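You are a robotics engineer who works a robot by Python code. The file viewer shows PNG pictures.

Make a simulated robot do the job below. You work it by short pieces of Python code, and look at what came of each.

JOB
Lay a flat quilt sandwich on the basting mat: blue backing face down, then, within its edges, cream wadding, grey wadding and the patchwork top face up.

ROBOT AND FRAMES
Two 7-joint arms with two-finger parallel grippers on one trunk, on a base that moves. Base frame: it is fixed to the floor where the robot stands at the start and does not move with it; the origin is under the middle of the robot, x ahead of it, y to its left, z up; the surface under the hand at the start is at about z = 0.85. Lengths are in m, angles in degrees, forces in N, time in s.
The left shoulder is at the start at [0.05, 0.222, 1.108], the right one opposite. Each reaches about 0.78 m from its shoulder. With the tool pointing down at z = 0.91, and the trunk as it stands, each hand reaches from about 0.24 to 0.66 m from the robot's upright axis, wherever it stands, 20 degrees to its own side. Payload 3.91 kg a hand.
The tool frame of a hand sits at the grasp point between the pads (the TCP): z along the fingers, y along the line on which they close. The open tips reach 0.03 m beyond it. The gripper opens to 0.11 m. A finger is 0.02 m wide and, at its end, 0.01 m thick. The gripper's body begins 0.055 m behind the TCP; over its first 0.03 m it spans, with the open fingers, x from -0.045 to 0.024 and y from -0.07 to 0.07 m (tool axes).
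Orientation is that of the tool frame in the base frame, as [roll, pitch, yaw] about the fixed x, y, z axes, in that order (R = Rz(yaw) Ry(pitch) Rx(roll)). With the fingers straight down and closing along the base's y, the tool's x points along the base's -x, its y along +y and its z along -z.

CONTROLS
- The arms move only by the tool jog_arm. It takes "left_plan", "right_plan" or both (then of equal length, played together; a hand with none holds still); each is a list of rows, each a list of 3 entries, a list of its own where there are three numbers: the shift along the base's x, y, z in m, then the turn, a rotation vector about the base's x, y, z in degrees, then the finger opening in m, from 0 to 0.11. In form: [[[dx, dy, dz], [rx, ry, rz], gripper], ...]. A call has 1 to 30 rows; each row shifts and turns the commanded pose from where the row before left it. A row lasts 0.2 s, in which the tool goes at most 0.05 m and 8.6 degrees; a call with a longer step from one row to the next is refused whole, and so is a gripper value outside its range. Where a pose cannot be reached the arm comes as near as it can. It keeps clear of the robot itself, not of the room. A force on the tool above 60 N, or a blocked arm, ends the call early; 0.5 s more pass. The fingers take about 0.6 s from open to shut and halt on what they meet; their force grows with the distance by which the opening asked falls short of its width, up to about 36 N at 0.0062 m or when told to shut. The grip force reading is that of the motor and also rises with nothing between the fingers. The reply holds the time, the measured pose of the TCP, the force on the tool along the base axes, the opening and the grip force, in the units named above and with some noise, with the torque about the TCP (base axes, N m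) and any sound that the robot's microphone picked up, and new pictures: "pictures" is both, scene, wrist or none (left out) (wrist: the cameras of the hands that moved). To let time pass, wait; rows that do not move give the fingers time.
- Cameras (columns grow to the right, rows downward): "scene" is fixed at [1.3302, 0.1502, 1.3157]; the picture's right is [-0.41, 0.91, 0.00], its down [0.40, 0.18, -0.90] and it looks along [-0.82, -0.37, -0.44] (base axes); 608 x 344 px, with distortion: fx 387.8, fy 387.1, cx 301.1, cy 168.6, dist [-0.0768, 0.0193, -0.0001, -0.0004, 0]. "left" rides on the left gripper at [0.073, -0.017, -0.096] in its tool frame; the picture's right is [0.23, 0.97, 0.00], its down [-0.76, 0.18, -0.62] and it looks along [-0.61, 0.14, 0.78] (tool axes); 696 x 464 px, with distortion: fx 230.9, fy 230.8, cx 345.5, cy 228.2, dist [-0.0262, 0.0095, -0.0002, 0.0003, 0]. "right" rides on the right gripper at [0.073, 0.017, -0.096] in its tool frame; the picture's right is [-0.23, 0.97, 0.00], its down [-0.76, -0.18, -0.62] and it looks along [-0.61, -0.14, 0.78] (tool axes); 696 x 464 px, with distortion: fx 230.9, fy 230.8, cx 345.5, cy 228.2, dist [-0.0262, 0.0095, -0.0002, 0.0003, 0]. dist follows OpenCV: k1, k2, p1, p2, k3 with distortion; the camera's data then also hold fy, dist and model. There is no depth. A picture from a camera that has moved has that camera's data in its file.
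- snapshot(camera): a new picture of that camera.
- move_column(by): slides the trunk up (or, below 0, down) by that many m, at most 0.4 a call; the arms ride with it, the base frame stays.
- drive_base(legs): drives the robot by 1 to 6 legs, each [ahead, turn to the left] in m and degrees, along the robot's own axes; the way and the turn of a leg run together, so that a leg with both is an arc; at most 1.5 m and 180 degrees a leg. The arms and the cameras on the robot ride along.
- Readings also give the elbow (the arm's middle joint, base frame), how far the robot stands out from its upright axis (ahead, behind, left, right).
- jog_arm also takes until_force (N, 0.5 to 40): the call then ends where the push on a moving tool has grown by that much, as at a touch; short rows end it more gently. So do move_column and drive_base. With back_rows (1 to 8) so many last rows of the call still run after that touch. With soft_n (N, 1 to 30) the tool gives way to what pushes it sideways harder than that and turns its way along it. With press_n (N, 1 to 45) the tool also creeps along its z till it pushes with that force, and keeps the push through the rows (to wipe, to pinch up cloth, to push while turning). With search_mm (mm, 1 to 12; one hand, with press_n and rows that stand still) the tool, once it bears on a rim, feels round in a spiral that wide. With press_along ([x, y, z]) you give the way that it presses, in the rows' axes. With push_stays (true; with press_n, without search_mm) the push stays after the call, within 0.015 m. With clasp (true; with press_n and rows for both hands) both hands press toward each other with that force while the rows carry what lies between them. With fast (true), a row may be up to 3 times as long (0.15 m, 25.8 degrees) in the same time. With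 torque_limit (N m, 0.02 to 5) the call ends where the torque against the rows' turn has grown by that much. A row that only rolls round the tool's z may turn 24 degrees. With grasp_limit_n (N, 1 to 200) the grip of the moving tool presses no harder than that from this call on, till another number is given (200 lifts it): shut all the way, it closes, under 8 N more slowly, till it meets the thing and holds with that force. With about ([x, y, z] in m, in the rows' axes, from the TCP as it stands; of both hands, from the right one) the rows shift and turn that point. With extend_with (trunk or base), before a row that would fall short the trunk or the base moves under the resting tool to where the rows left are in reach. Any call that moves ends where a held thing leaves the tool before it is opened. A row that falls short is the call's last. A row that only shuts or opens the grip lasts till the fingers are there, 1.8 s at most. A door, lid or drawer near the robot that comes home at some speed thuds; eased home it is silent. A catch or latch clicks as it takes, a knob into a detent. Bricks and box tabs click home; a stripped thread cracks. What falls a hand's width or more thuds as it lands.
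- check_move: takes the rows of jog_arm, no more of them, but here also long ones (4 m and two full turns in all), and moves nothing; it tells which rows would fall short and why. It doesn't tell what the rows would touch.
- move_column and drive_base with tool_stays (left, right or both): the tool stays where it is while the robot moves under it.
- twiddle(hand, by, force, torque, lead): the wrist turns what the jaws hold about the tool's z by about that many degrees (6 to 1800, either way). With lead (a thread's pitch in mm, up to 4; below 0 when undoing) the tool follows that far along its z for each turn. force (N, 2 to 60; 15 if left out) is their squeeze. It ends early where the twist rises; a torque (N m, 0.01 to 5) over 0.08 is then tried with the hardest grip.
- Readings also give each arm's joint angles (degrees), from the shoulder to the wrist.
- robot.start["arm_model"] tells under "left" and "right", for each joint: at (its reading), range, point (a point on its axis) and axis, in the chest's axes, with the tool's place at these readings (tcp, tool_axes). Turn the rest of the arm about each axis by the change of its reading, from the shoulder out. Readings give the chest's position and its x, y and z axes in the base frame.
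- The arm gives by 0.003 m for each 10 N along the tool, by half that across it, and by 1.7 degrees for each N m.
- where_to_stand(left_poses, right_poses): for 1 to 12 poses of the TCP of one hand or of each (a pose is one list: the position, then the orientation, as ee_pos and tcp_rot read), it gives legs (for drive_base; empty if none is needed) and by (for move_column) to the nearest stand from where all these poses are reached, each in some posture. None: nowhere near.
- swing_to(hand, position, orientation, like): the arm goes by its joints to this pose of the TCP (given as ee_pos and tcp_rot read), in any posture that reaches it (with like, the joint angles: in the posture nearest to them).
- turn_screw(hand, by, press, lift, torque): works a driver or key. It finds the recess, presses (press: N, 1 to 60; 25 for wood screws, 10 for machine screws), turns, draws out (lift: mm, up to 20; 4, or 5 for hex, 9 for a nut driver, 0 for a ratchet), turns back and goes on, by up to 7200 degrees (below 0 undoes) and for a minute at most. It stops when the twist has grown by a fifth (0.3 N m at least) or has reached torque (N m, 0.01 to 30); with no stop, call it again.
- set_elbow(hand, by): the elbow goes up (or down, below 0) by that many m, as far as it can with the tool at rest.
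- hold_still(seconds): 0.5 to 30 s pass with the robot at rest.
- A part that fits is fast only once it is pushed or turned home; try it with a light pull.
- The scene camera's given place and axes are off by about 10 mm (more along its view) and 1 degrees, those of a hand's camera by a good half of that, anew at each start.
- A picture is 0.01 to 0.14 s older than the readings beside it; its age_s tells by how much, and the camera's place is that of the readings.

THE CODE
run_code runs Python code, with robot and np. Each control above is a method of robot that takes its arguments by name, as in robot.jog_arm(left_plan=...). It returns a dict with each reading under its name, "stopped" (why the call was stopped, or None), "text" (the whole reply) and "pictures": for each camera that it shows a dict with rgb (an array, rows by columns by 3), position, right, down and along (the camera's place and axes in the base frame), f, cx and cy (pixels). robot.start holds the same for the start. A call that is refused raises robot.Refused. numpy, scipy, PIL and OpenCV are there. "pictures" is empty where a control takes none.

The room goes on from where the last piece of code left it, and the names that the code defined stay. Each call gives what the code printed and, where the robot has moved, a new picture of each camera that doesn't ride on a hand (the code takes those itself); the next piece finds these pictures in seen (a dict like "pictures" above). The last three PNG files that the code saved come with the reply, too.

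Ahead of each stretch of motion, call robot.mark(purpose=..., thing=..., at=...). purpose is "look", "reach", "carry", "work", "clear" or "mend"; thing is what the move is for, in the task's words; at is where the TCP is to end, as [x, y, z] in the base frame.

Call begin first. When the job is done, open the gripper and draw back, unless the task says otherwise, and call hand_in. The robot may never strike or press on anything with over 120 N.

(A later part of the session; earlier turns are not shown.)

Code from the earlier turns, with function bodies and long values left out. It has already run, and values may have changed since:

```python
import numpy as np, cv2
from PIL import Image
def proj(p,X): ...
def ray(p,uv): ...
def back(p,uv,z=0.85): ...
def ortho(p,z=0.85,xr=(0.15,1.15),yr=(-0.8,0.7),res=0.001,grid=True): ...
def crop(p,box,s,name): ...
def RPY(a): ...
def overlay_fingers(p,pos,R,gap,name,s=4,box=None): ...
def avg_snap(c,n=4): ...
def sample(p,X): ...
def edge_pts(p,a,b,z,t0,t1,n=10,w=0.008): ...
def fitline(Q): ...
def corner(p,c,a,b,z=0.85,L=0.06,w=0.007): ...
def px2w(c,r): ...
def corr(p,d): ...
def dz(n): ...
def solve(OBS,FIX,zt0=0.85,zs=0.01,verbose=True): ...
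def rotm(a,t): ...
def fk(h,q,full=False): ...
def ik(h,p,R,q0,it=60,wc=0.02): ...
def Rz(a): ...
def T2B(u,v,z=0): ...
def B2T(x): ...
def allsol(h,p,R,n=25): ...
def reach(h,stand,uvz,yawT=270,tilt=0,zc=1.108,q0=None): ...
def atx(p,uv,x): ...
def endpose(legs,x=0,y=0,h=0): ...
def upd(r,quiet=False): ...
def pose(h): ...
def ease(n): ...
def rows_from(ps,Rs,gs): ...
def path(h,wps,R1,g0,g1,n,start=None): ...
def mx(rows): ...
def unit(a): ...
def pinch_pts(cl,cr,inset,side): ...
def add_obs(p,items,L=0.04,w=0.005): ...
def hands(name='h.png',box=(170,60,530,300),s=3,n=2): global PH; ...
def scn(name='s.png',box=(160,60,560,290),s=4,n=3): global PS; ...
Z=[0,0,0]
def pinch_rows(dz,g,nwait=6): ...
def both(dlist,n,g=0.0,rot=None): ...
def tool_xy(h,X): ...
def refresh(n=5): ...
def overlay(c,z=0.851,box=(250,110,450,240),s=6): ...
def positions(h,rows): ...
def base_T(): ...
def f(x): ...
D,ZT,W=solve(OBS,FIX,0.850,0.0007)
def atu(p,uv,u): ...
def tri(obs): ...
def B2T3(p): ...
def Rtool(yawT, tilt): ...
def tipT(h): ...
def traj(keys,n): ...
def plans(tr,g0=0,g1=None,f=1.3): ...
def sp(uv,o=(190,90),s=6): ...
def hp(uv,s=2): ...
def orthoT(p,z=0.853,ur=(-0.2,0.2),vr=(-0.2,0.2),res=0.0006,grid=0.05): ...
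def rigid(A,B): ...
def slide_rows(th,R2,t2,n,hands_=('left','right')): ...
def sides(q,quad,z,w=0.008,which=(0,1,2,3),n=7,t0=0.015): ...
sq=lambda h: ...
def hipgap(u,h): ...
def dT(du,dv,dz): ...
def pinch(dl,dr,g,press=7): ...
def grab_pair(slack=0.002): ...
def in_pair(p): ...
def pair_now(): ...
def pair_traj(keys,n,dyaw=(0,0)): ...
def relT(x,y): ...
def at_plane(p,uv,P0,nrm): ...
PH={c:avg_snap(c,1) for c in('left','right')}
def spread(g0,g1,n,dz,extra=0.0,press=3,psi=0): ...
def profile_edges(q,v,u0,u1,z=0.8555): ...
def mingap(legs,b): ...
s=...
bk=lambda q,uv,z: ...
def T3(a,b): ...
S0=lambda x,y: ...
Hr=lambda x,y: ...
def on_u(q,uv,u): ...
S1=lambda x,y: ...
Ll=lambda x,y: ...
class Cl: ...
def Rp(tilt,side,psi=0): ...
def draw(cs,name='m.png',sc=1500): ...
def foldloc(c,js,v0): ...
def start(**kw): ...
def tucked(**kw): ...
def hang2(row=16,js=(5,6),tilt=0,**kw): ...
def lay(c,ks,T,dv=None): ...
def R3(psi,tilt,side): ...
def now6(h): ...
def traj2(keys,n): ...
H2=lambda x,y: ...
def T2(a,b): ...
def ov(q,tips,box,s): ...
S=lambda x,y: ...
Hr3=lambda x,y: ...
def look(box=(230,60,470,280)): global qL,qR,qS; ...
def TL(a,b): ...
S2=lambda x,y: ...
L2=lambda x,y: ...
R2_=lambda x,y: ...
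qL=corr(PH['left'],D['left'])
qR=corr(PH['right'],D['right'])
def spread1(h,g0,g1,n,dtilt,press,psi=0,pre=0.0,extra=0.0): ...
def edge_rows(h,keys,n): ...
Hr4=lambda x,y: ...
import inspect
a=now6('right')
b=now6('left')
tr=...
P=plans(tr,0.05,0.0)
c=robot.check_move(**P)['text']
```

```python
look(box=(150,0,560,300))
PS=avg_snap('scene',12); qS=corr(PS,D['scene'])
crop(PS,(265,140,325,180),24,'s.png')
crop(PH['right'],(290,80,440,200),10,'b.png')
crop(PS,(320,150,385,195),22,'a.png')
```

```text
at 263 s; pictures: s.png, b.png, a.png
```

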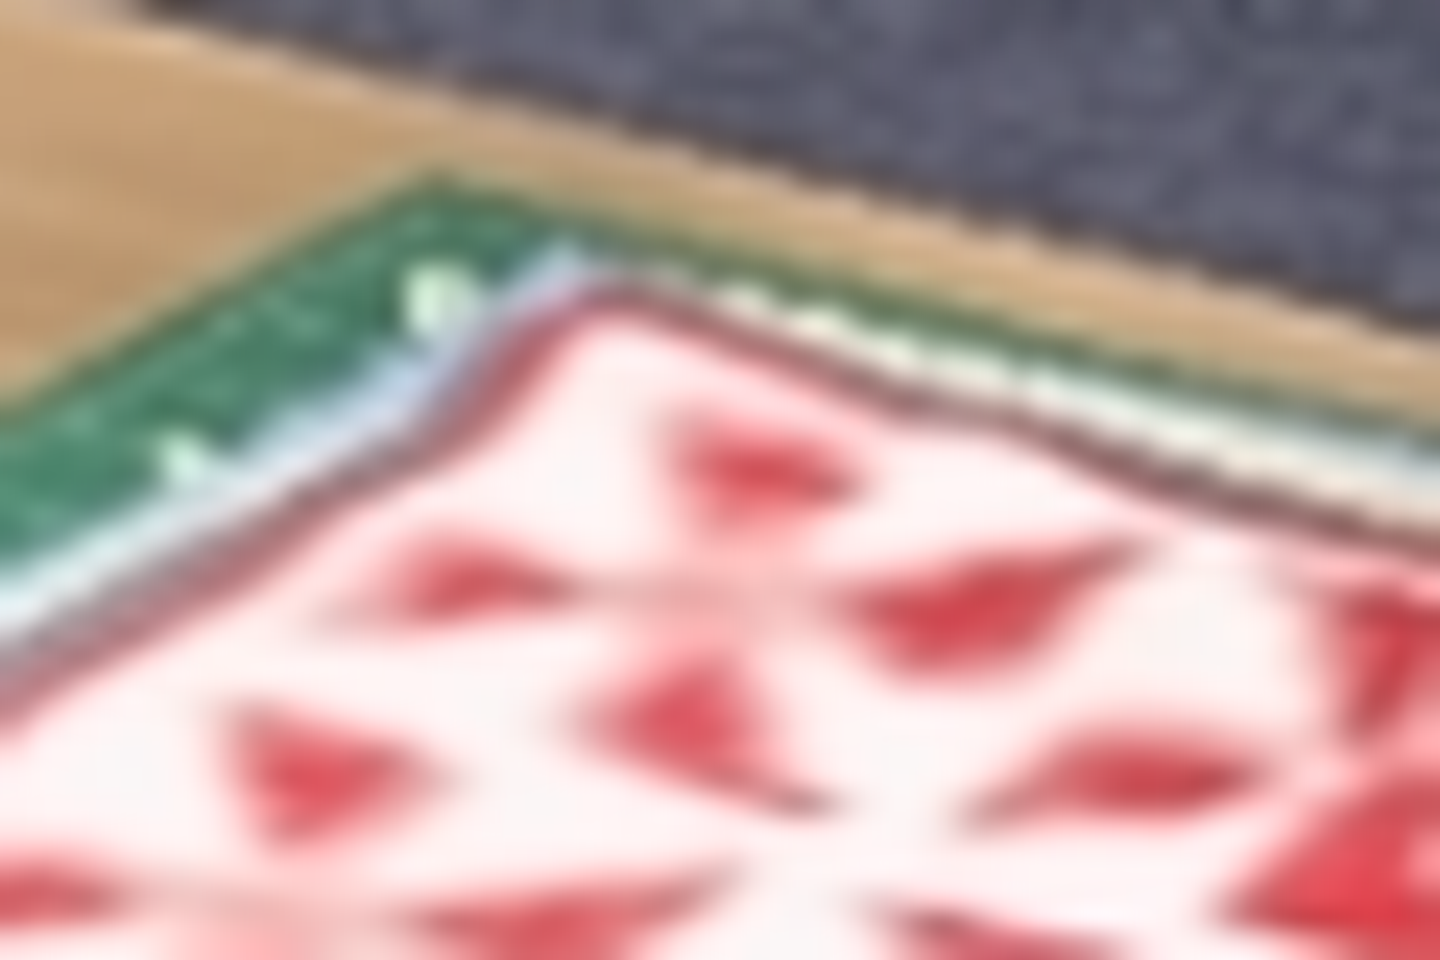

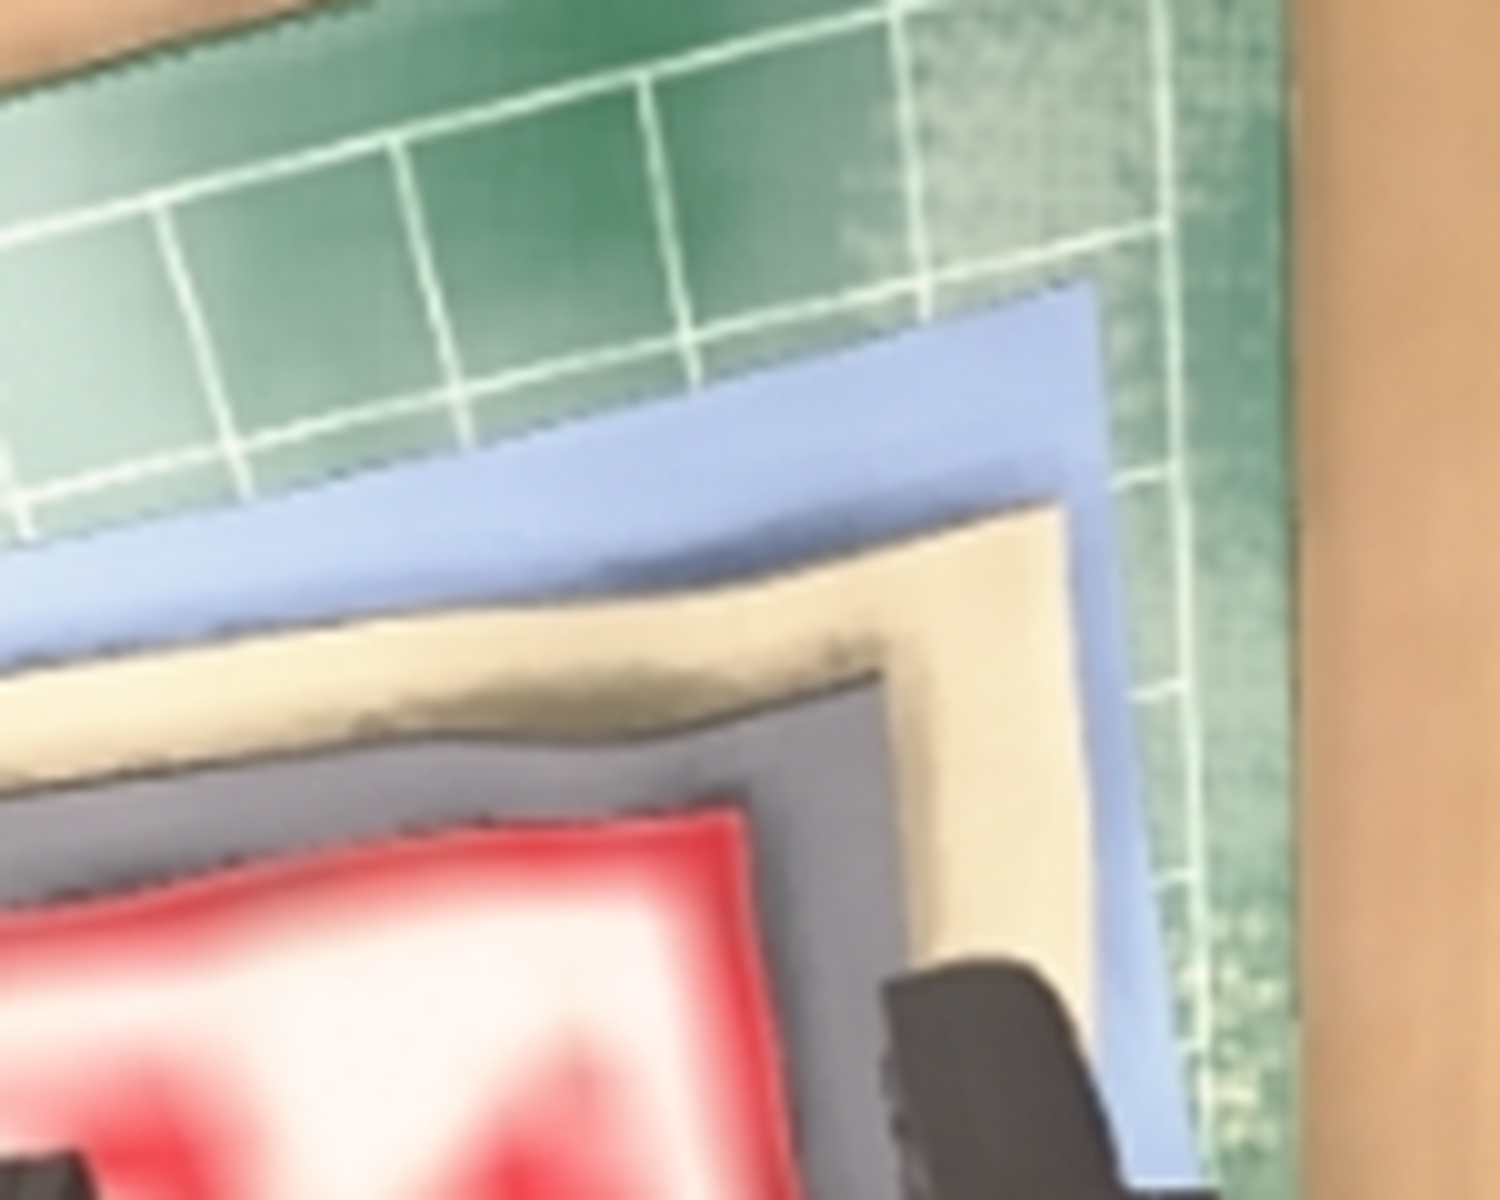

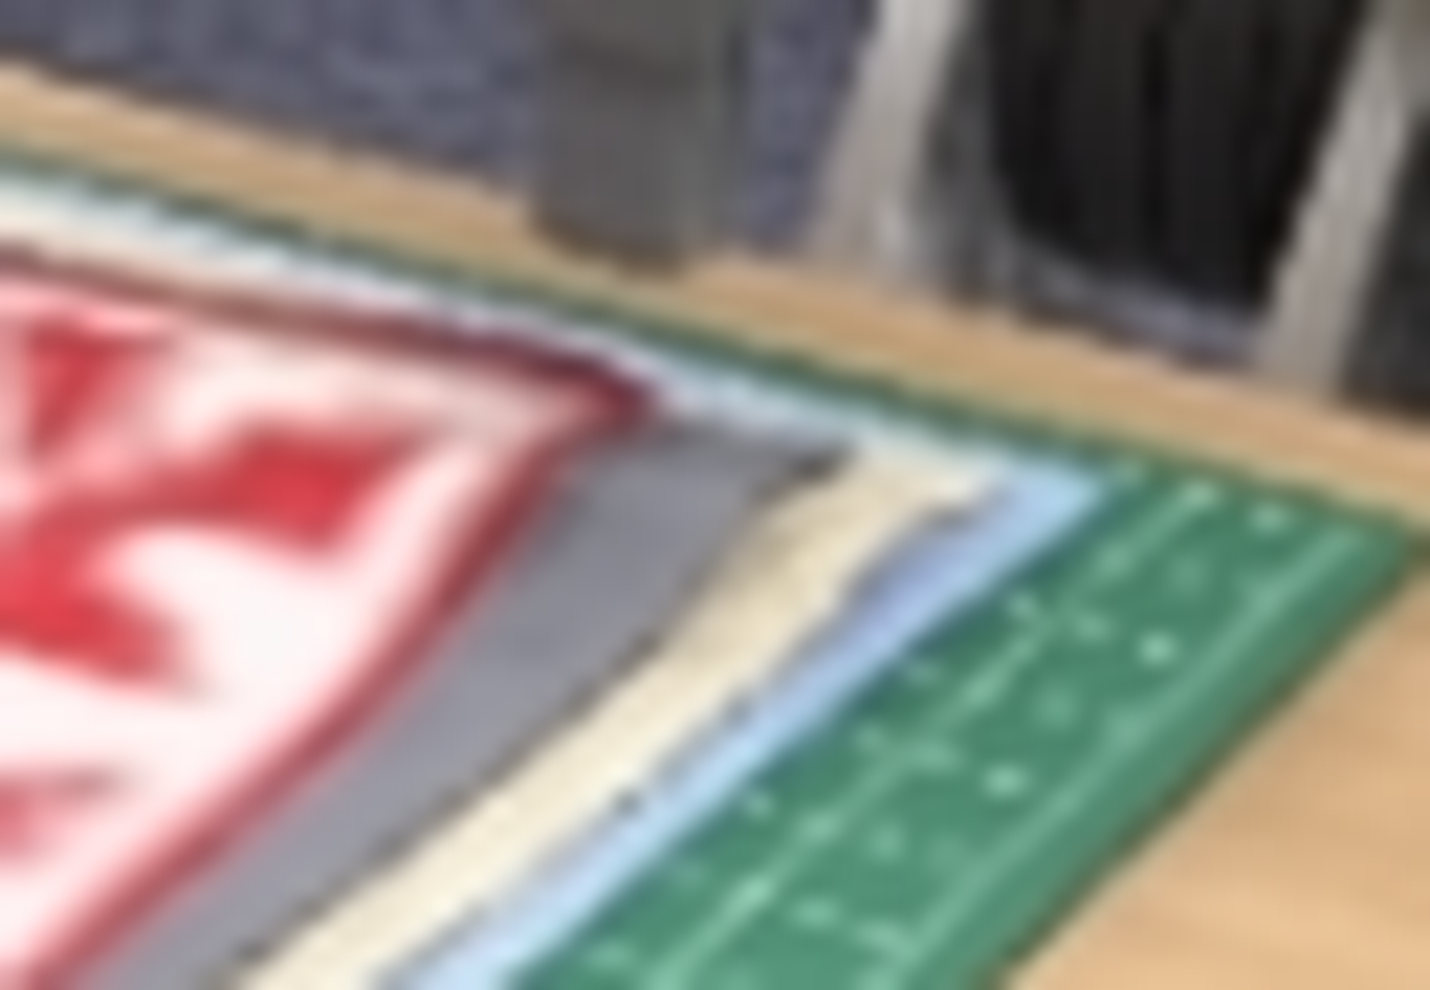

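```python
print('NR corner',T3(sp((615,275),(265,140),24),sp((742,806),(290,80),10)))
print('cream NR', bk(qR,sp((1062,500),(290,80),10),0.857).round(4),'backing NR',bk(qR,sp((1092,278),(290,80),10),0.854).round(4),'grey NR',bk(qR,sp((882,672),(290,80),10),0.860).round(4))
# edge heights: red outline from hand cams vs scene
def redmask(im):
    f=im.astype(float); return (f[...,0]-0.5*(f[...,1]+f[...,2]))/(f.sum(-1)/3+20)
def near_edge(q,z,v,u0=-0.15,u1=-0.09,thr=0.25):
    us=np.arange(u0,u1,0.0002);X=np.array([[T2B(u,v+dv,z) for dv in(-.001,0,.001)] for u in us]);c=sample(q,X).mean(1)
    m=redmask(c); k=np.argmax(m>max(thr,0.5*m.max())) if m.max()>thr else None
    return None if k is None else us[k]
for v in np.arange(-0.095,0.09,0.01):
    q=qR if v<0.0 else qL
    best=None
    for z in np.arange(0.855,0.885,0.0005):
        a=near_edge(q,z,v,thr=0.4);b=near_edge(qS,z,v,thr=0.12)
        if a is None or b is None: continue
        if best is None or abs(a-b)<best[0]: best=(abs(a-b),z,a)
    print(round(v,3),None if best is None else np.round(best,4))
```

```text
NR corner (array([-0.1163, -0.1038,  0.8701]), np.float64(0.45), np.float64(1.48))
cream NR [-0.1467 -0.1201  0.857 ] backing NR [-0.1509 -0.1363  0.854 ] grey NR [-0.1295 -0.1097  0.86  ]
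-0.095 [ 0.013  0.885 -0.115]
-0.085 [ 0.0128  0.885  -0.115 ]
-0.075 [ 0.0004  0.8565 -0.1144]
-0.065 [ 0.      0.855  -0.1142]
-0.055 [ 0.0128  0.885  -0.1152]
-0.045 [ 0.0122  0.885  -0.1158]
-0.035 [ 0.0092  0.855  -0.1144]
-0.025 [ 0.0002  0.863  -0.1154]
-0.015 [ 0.0092  0.862  -0.116 ]
-0.005 [ 0.0084  0.862  -0.117 ]
0.005 [ 0.0072  0.855  -0.1174]
0.015 [ 0.0004  0.8575 -0.1164]
0.025 [ 0.0072  0.861  -0.1154]
0.035 [ 0.0132  0.8625 -0.1156]
0.045 [ 0.0072  0.855  -0.1168]
0.055 [ 0.0052  0.855  -0.1172]
0.065 [ 0.0026  0.8695 -0.1164]
0.075 [ 0.003   0.872  -0.1172]
0.085 [ 0.0014  0.8635 -0.1194]
at 263 s; pictures: none, as the robot has not moved
```

```python
qS0=qS; PS0=PS
rows=edge_rows('left',[(-0.095,0.081,0.884,0,14,-2,0),(-0.078,0.077,0.8635,0,22,-1,0)],7)
print(robot.check_move(left_plan=rows+[[dT(-0.06,0.004,0),Z,0]])['text'][:500])
robot.mark(purpose='work',thing='smooth the near-left corner of the quilt sandwich',at=T2B(-0.14,0.08,0.893).round(3).tolist())
r=upd(robot.jog_arm(left_plan=rows),quiet=True); print(r['stopped'],edge_rows('left',None,0))
r=upd(robot.jog_arm(left_plan=[[Z,Z,0]]*3+[[dT(-0.004,0.0003,0),Z,0]]*2,press_n=1.5,press_along=[0,0,-1]))
print(edge_rows('left',None,0))
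look(box=(150,0,560,300)); hands(box=(100,0,600,300),s=3)
```

```text
every row is in reach
None [-0.0771  0.0771  0.8639]
t 266.7 stopped: None
  left [0.4662, -0.1185, 0.8928] [-157.9, -0.9, -99.6] F [0.7, 0.7, 0.3] gap 0.0 24.5 q [100.9, 12.7, -106.1, 117.9, -108.4, 80.0, 23.1]
  right [0.4224, -0.312, 0.966] [-179.1, 4.1, -99.3] F [0.5, 0.4, 0.1] gap 0.0501 0.0 q [93.2, 56.7, -82.5, 120.4, 98.0, -93.9, -30.5]
  base [0.1066, -0.0249, -14.1] chest [0.1097, -0.0273, 1.1013]
  >> left joints allow a turn about the tool's z of: [200.0, -170.0]
  >> stops so far: 1
[-0.0853  0.0793  0.8612]
at 267 s; pictures: scene, s.png, o.png, h.png
```

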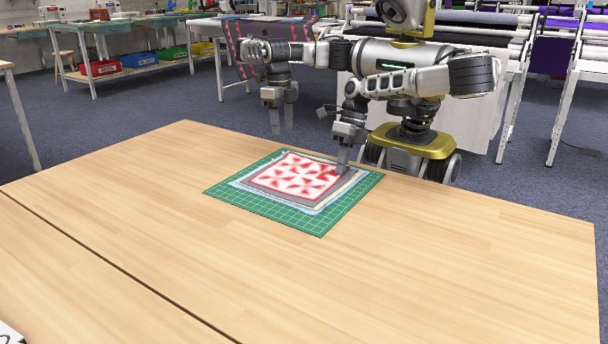

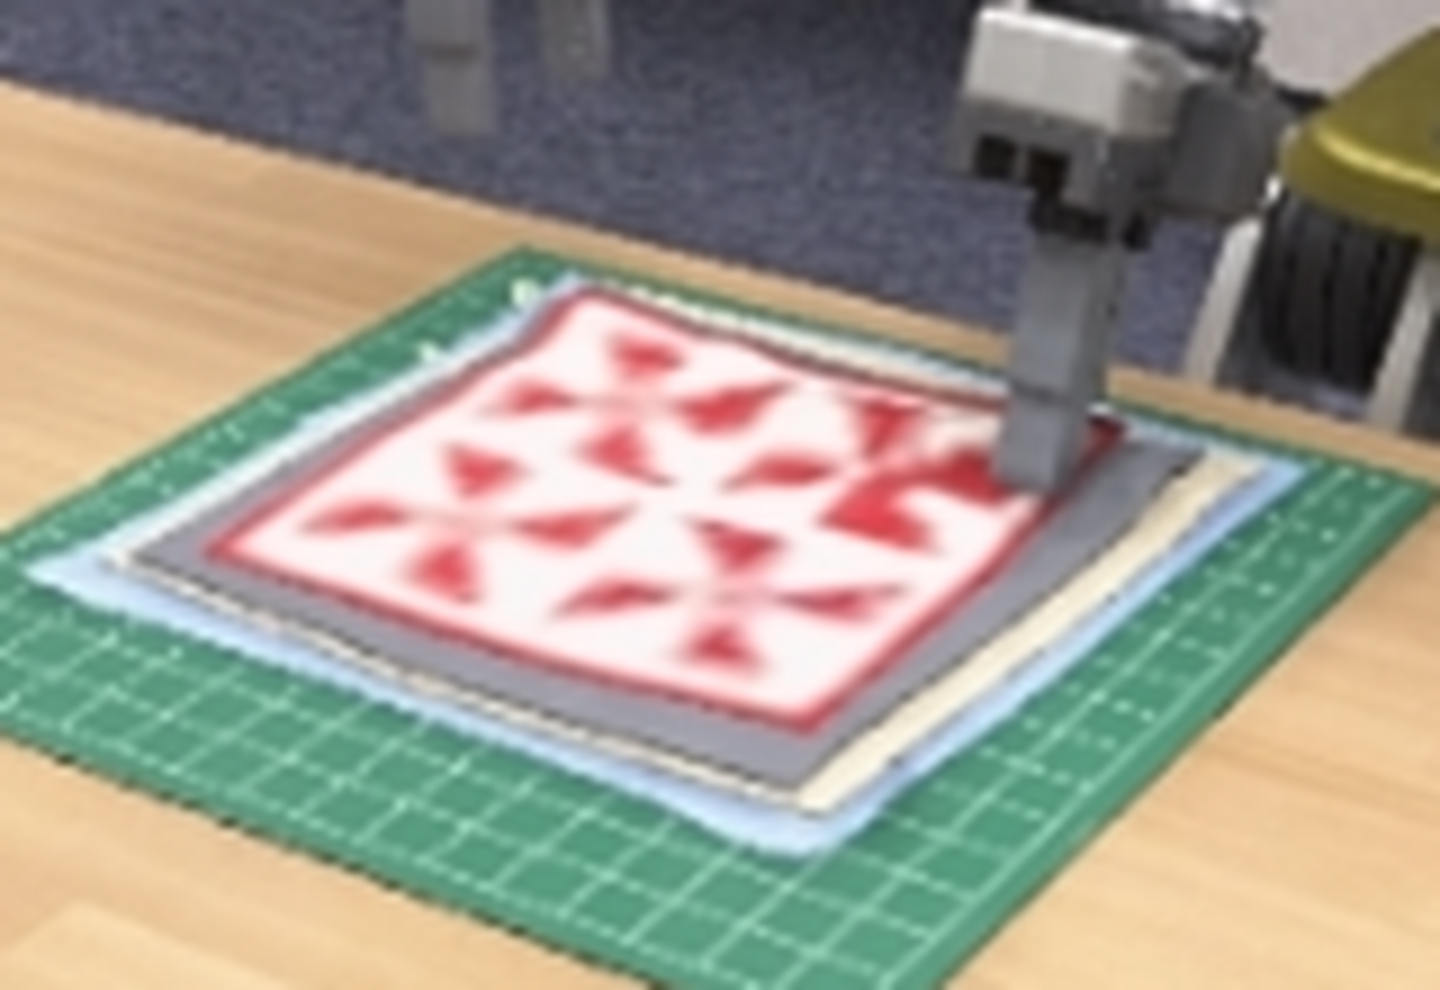

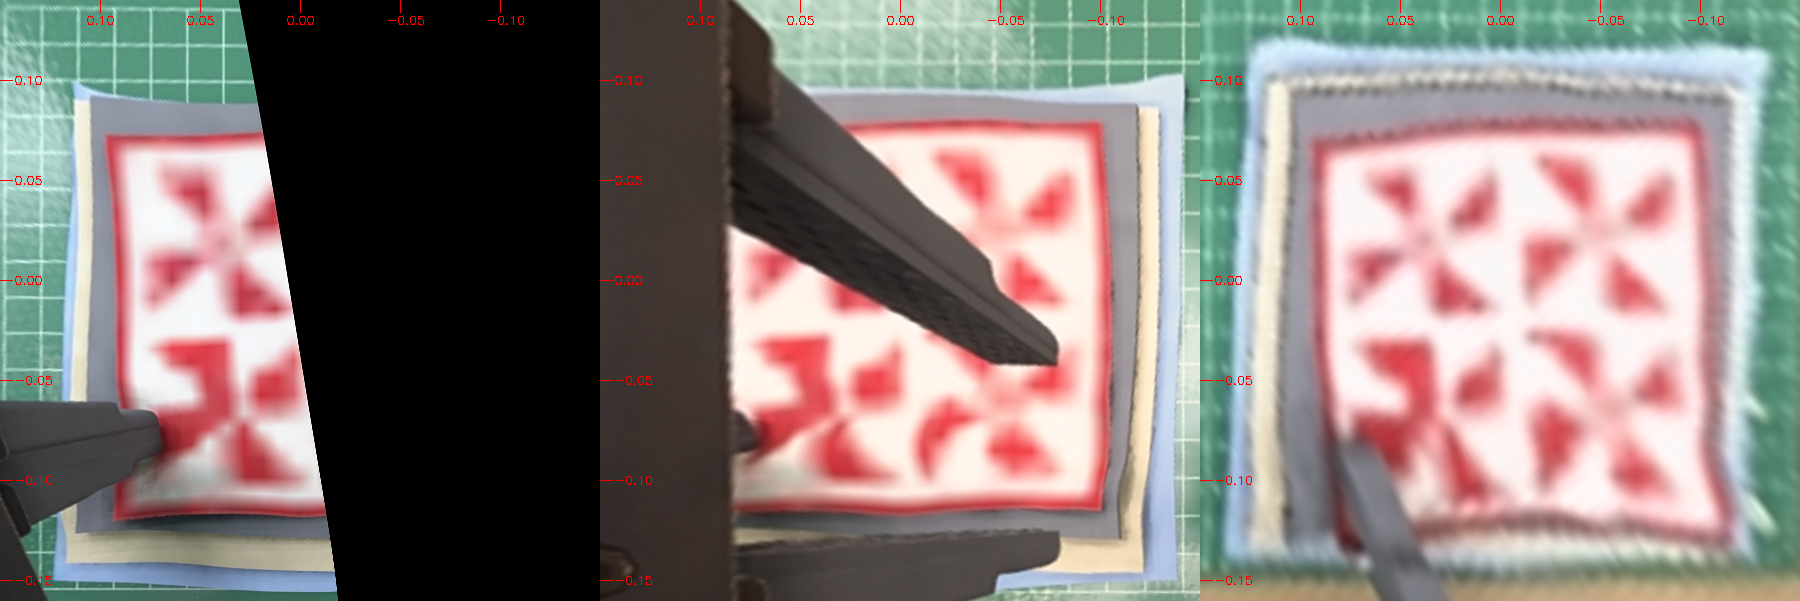

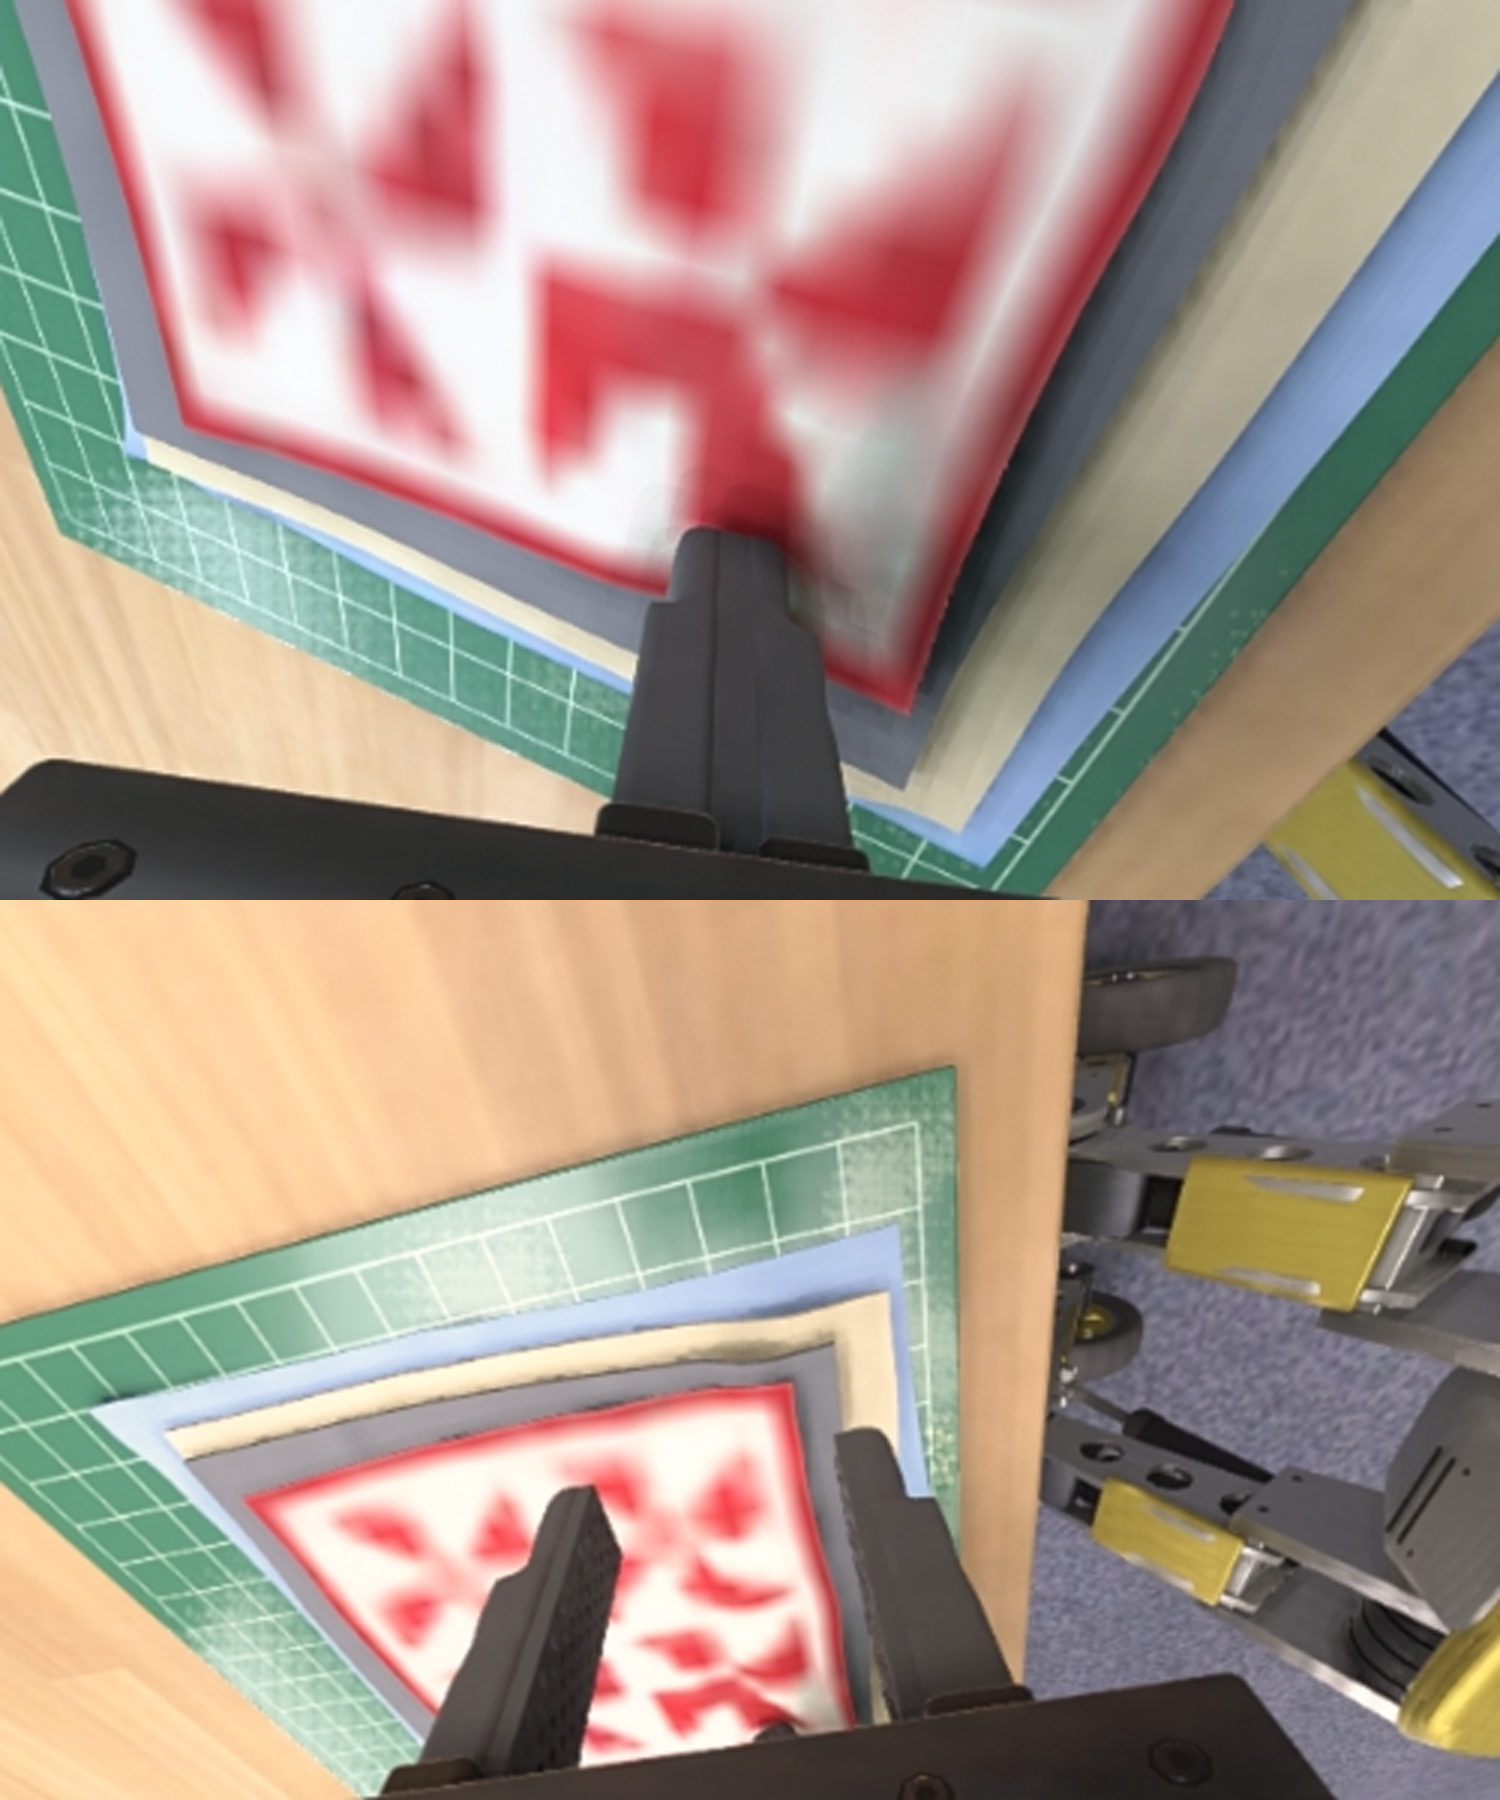

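```python
def farshift(P0,P1,box=(285,186,330,206)):
    a=cv2.cvtColor(P0['rgb'],cv2.COLOR_RGB2GRAY).astype(np.float32);b=cv2.cvtColor(P1['rgb'],cv2.COLOR_RGB2GRAY).astype(np.float32)
    m=np.zeros(a.shape,np.uint8);cv2.fillConvexPoly(m,np.array([[286,189],[313,198],[324,187],[300,178]]),255)
    W=np.eye(2,3,dtype=np.float32);cc,W=cv2.findTransformECC(a,b,W,cv2.MOTION_TRANSLATION,(3,100,1e-6),m,1);return W[:,2].round(2)
r=upd(robot.jog_arm(left_plan=[[dT(-0.004,0.0003,0),Z,0]]*4,press_n=1.5,press_along=[0,0,-1]))
print(edge_rows('left',None,0))
s=farshift(PS0,avg_snap('scene',3)); print(s)
if np.abs(s).max()<0.35:
    r=upd(robot.jog_arm(left_plan=[[dT(-0.004,0.0003,0),Z,0]]*7,press_n=1.5,press_along=[0,0,-1]))
    print(edge_rows('left',None,0), farshift(PS0,avg_snap('scene',3)))
look(box=(150,0,560,300)); hands(box=(100,0,600,300),s=3)
```

```text
t 267.9 stopped: None
  left [0.4494, -0.1163, 0.8918] [-157.8, -1.0, -99.6] F [0.5, 0.3, 1.6] gap 0.0 24.7 q [100.9, 12.1, -105.9, 120.8, -108.8, 81.2, 26.5]
  right [0.4224, -0.312, 0.966] [-179.1, 4.1, -99.3] F [0.6, 0.2, 0.1] gap 0.0501 0.0 q [93.2, 56.7, -82.5, 120.4, 98.0, -93.9, -30.5]
  base [0.1066, -0.0249, -14.1] chest [0.1096, -0.0274, 1.1013]
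  >> left joints allow a turn about the tool's z of: [200.0, -160.0]
  >> stops so far: 1
[-0.1022  0.0786  0.8603]
Traceback (most recent call last):
  File "code146", line 7, in <module>
    s=farshift(PS0,avg_snap('scene',3)); print(s)
  File "code146", line 4, in farshift
    W=np.eye(2,3,dtype=np.float32);cc,W=cv2.findTransformECC(a,b,W,cv2.MOTION_TRANSLATION,(3,100,1e-6),m,1);return W[:,2].round(2)
                                        ~~~~~~~~~~~~~~~~~~~~^^^^^^^^^^^^^^^^^^^^^^^^^^^^^^^^^^^^^^^^^^^^^^^
cv2.error: OpenCV(4.12.0) /io/opencv/modules/video/src/ecc.cpp:589: error: (-7:Iterations do not converge) The algorithm stopped before its convergence. The correlation is going to be minimized. Images may be uncorrelated or non-overlapped in function 'findTransformECC'
at 268 s; pictures: scene
```

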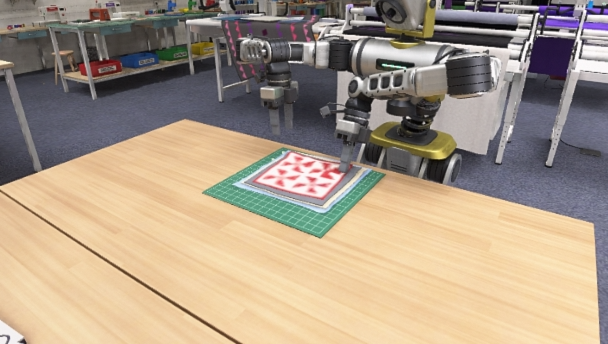

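```python
look(box=(150,0,560,300)); hands(box=(100,0,600,300),s=3)
```

```text
at 268 s; pictures: s.png, o.png, h.png
```

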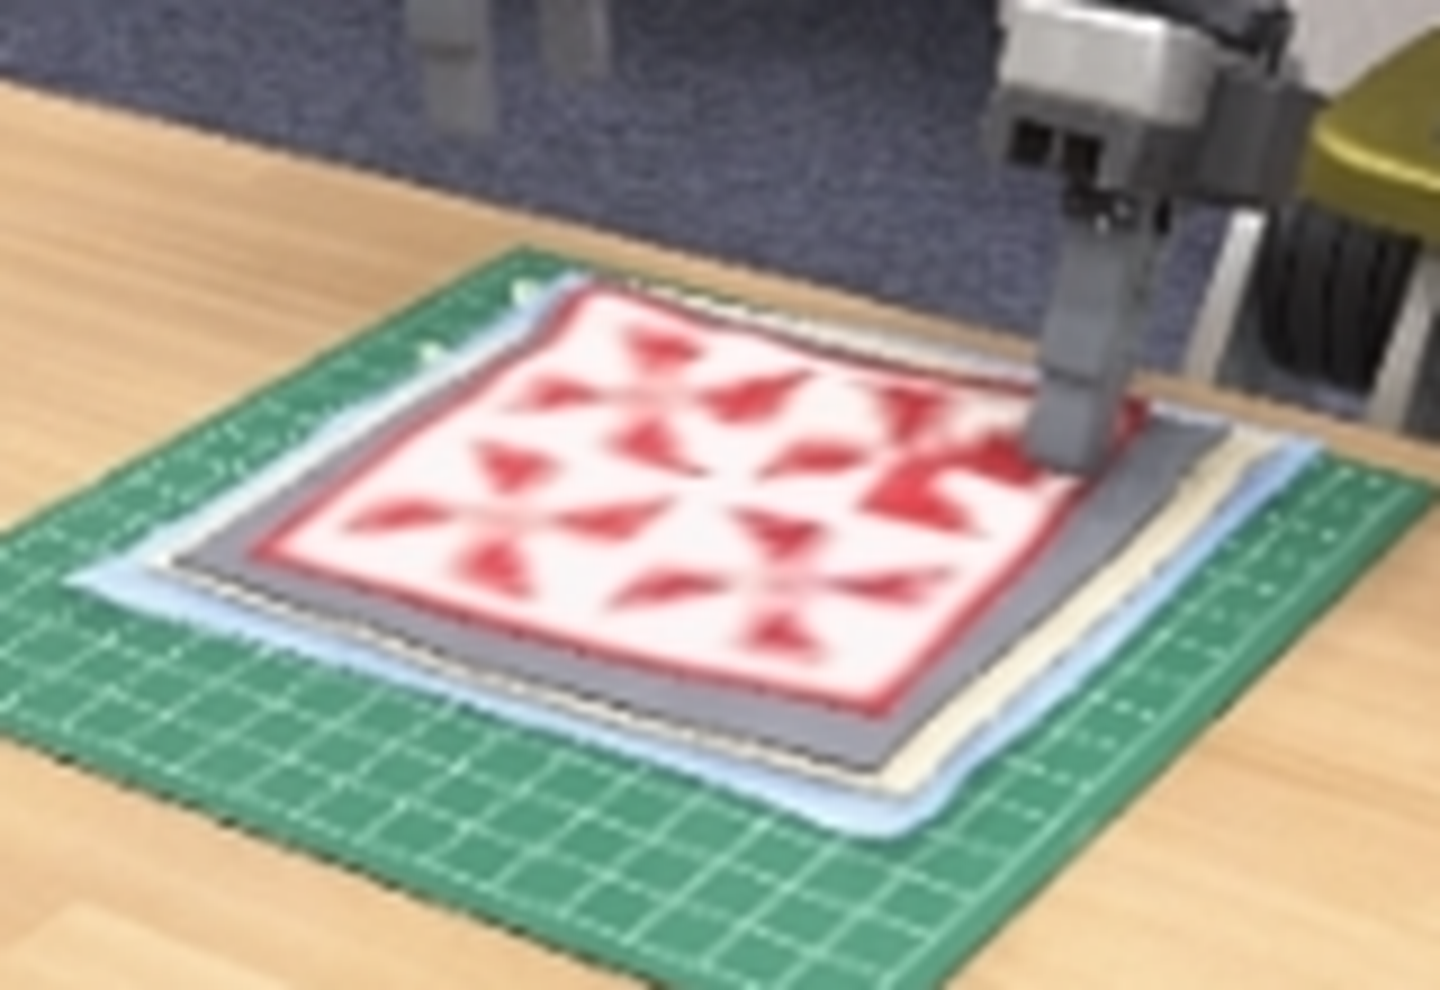

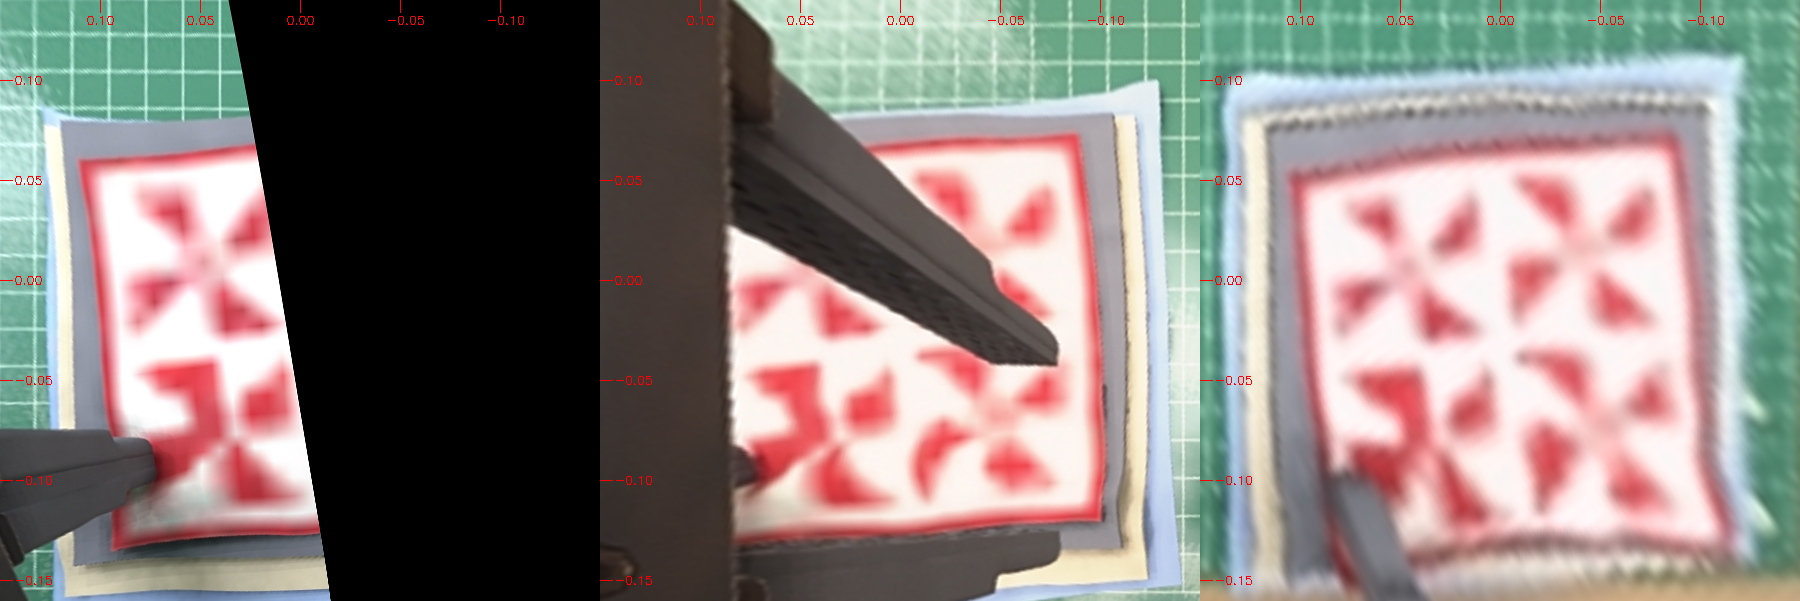

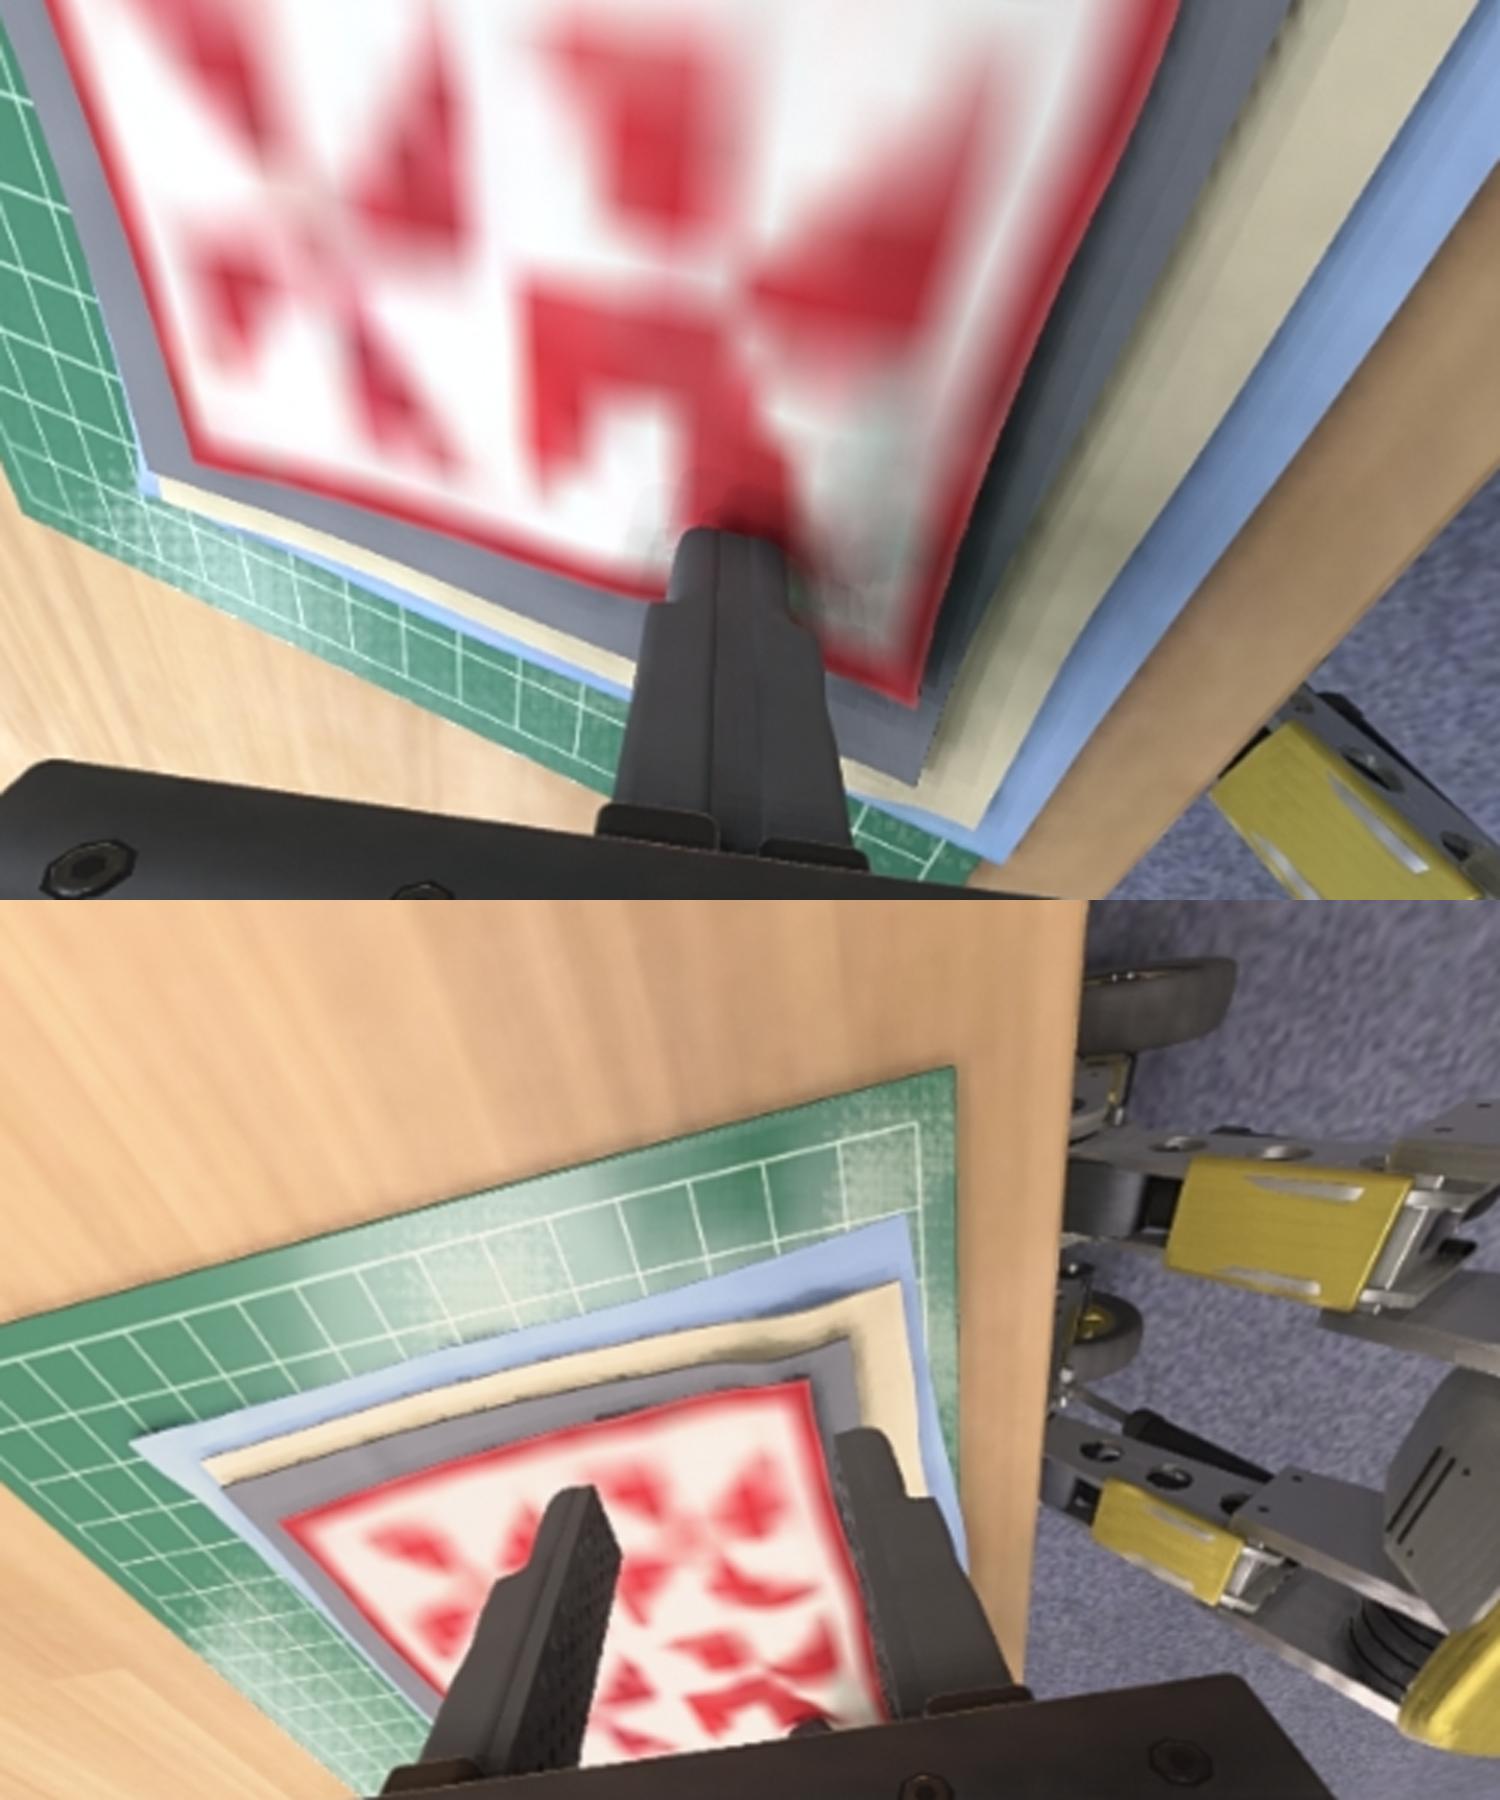

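```python
tr=traj2({'right':[(-0.02,-0.085,0.925,0,0.5,6),(0.03,0.0,0.90,0,0,9),(0.036,0.047,0.878,0,0,10),(0.036,0.05,0.865,0,0,10)]},12)
P=plans(tr,0.05,0.0,f=1.6)
print(robot.check_move(right_plan=P['right_plan']+[[dT(0.032,-0.012,-0.004),[0,0,-3],0]])['text'][:600])
```

```text
every row is in reach
at 268 s; pictures: scene
```

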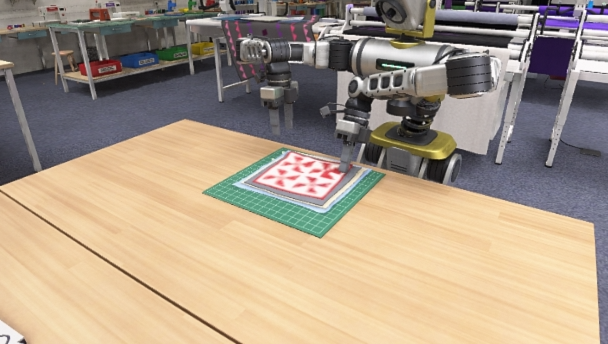

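```python
robot.mark(purpose='mend',thing='quilt sandwich, back to the middle of the basting mat',at=T2B(0.068,0.033,0.892).round(3).tolist())
r=upd(robot.jog_arm(**P),quiet=True); print(r['stopped'],now6('right'))
if r['stopped'] is None:
    r=upd(robot.jog_arm(right_plan=[[Z,Z,0]]*4+[[dT(0.004,-0.0015,0),[0,0,-0.375],0]]*3,press_n=6,press_along=[0,0,-1],push_stays=True))
print(now6('right'),edge_rows('left',None,0))
look(box=(150,0,560,300)); hands(box=(100,0,600,300),s=3)
```

```text
None [ 0.0359  0.0502  0.8649 -0.1    -0.1     9.7   ]
t 272.4 stopped: None
  left [0.4492, -0.1162, 0.892] [-157.8, -1.0, -99.6] F [1.5, -0.4, 1.4] gap 0.0 24.9 q [101.2, 12.2, -105.5, 120.8, -108.3, 81.4, 26.3]
  right [0.5914, -0.178, 0.8917] [179.9, 10.1, -100.7] F [-2.3, 0.7, 6.8] gap 0.0 27.5 q [85.2, 17.8, -86.6, 76.1, 91.1, -82.6, -36.0]
  base [0.1066, -0.0249, -14.1] chest [0.1097, -0.0279, 1.0983]
  >> right joints allow a turn about the tool's z of: [210.0, -130.0]
  >> stops so far: 1
[ 0.046   0.047   0.8622 -1.2    -0.1    10.1   ] [-0.1024  0.0787  0.8605]
at 272 s; pictures: scene, s.png, o.png, h.png
```

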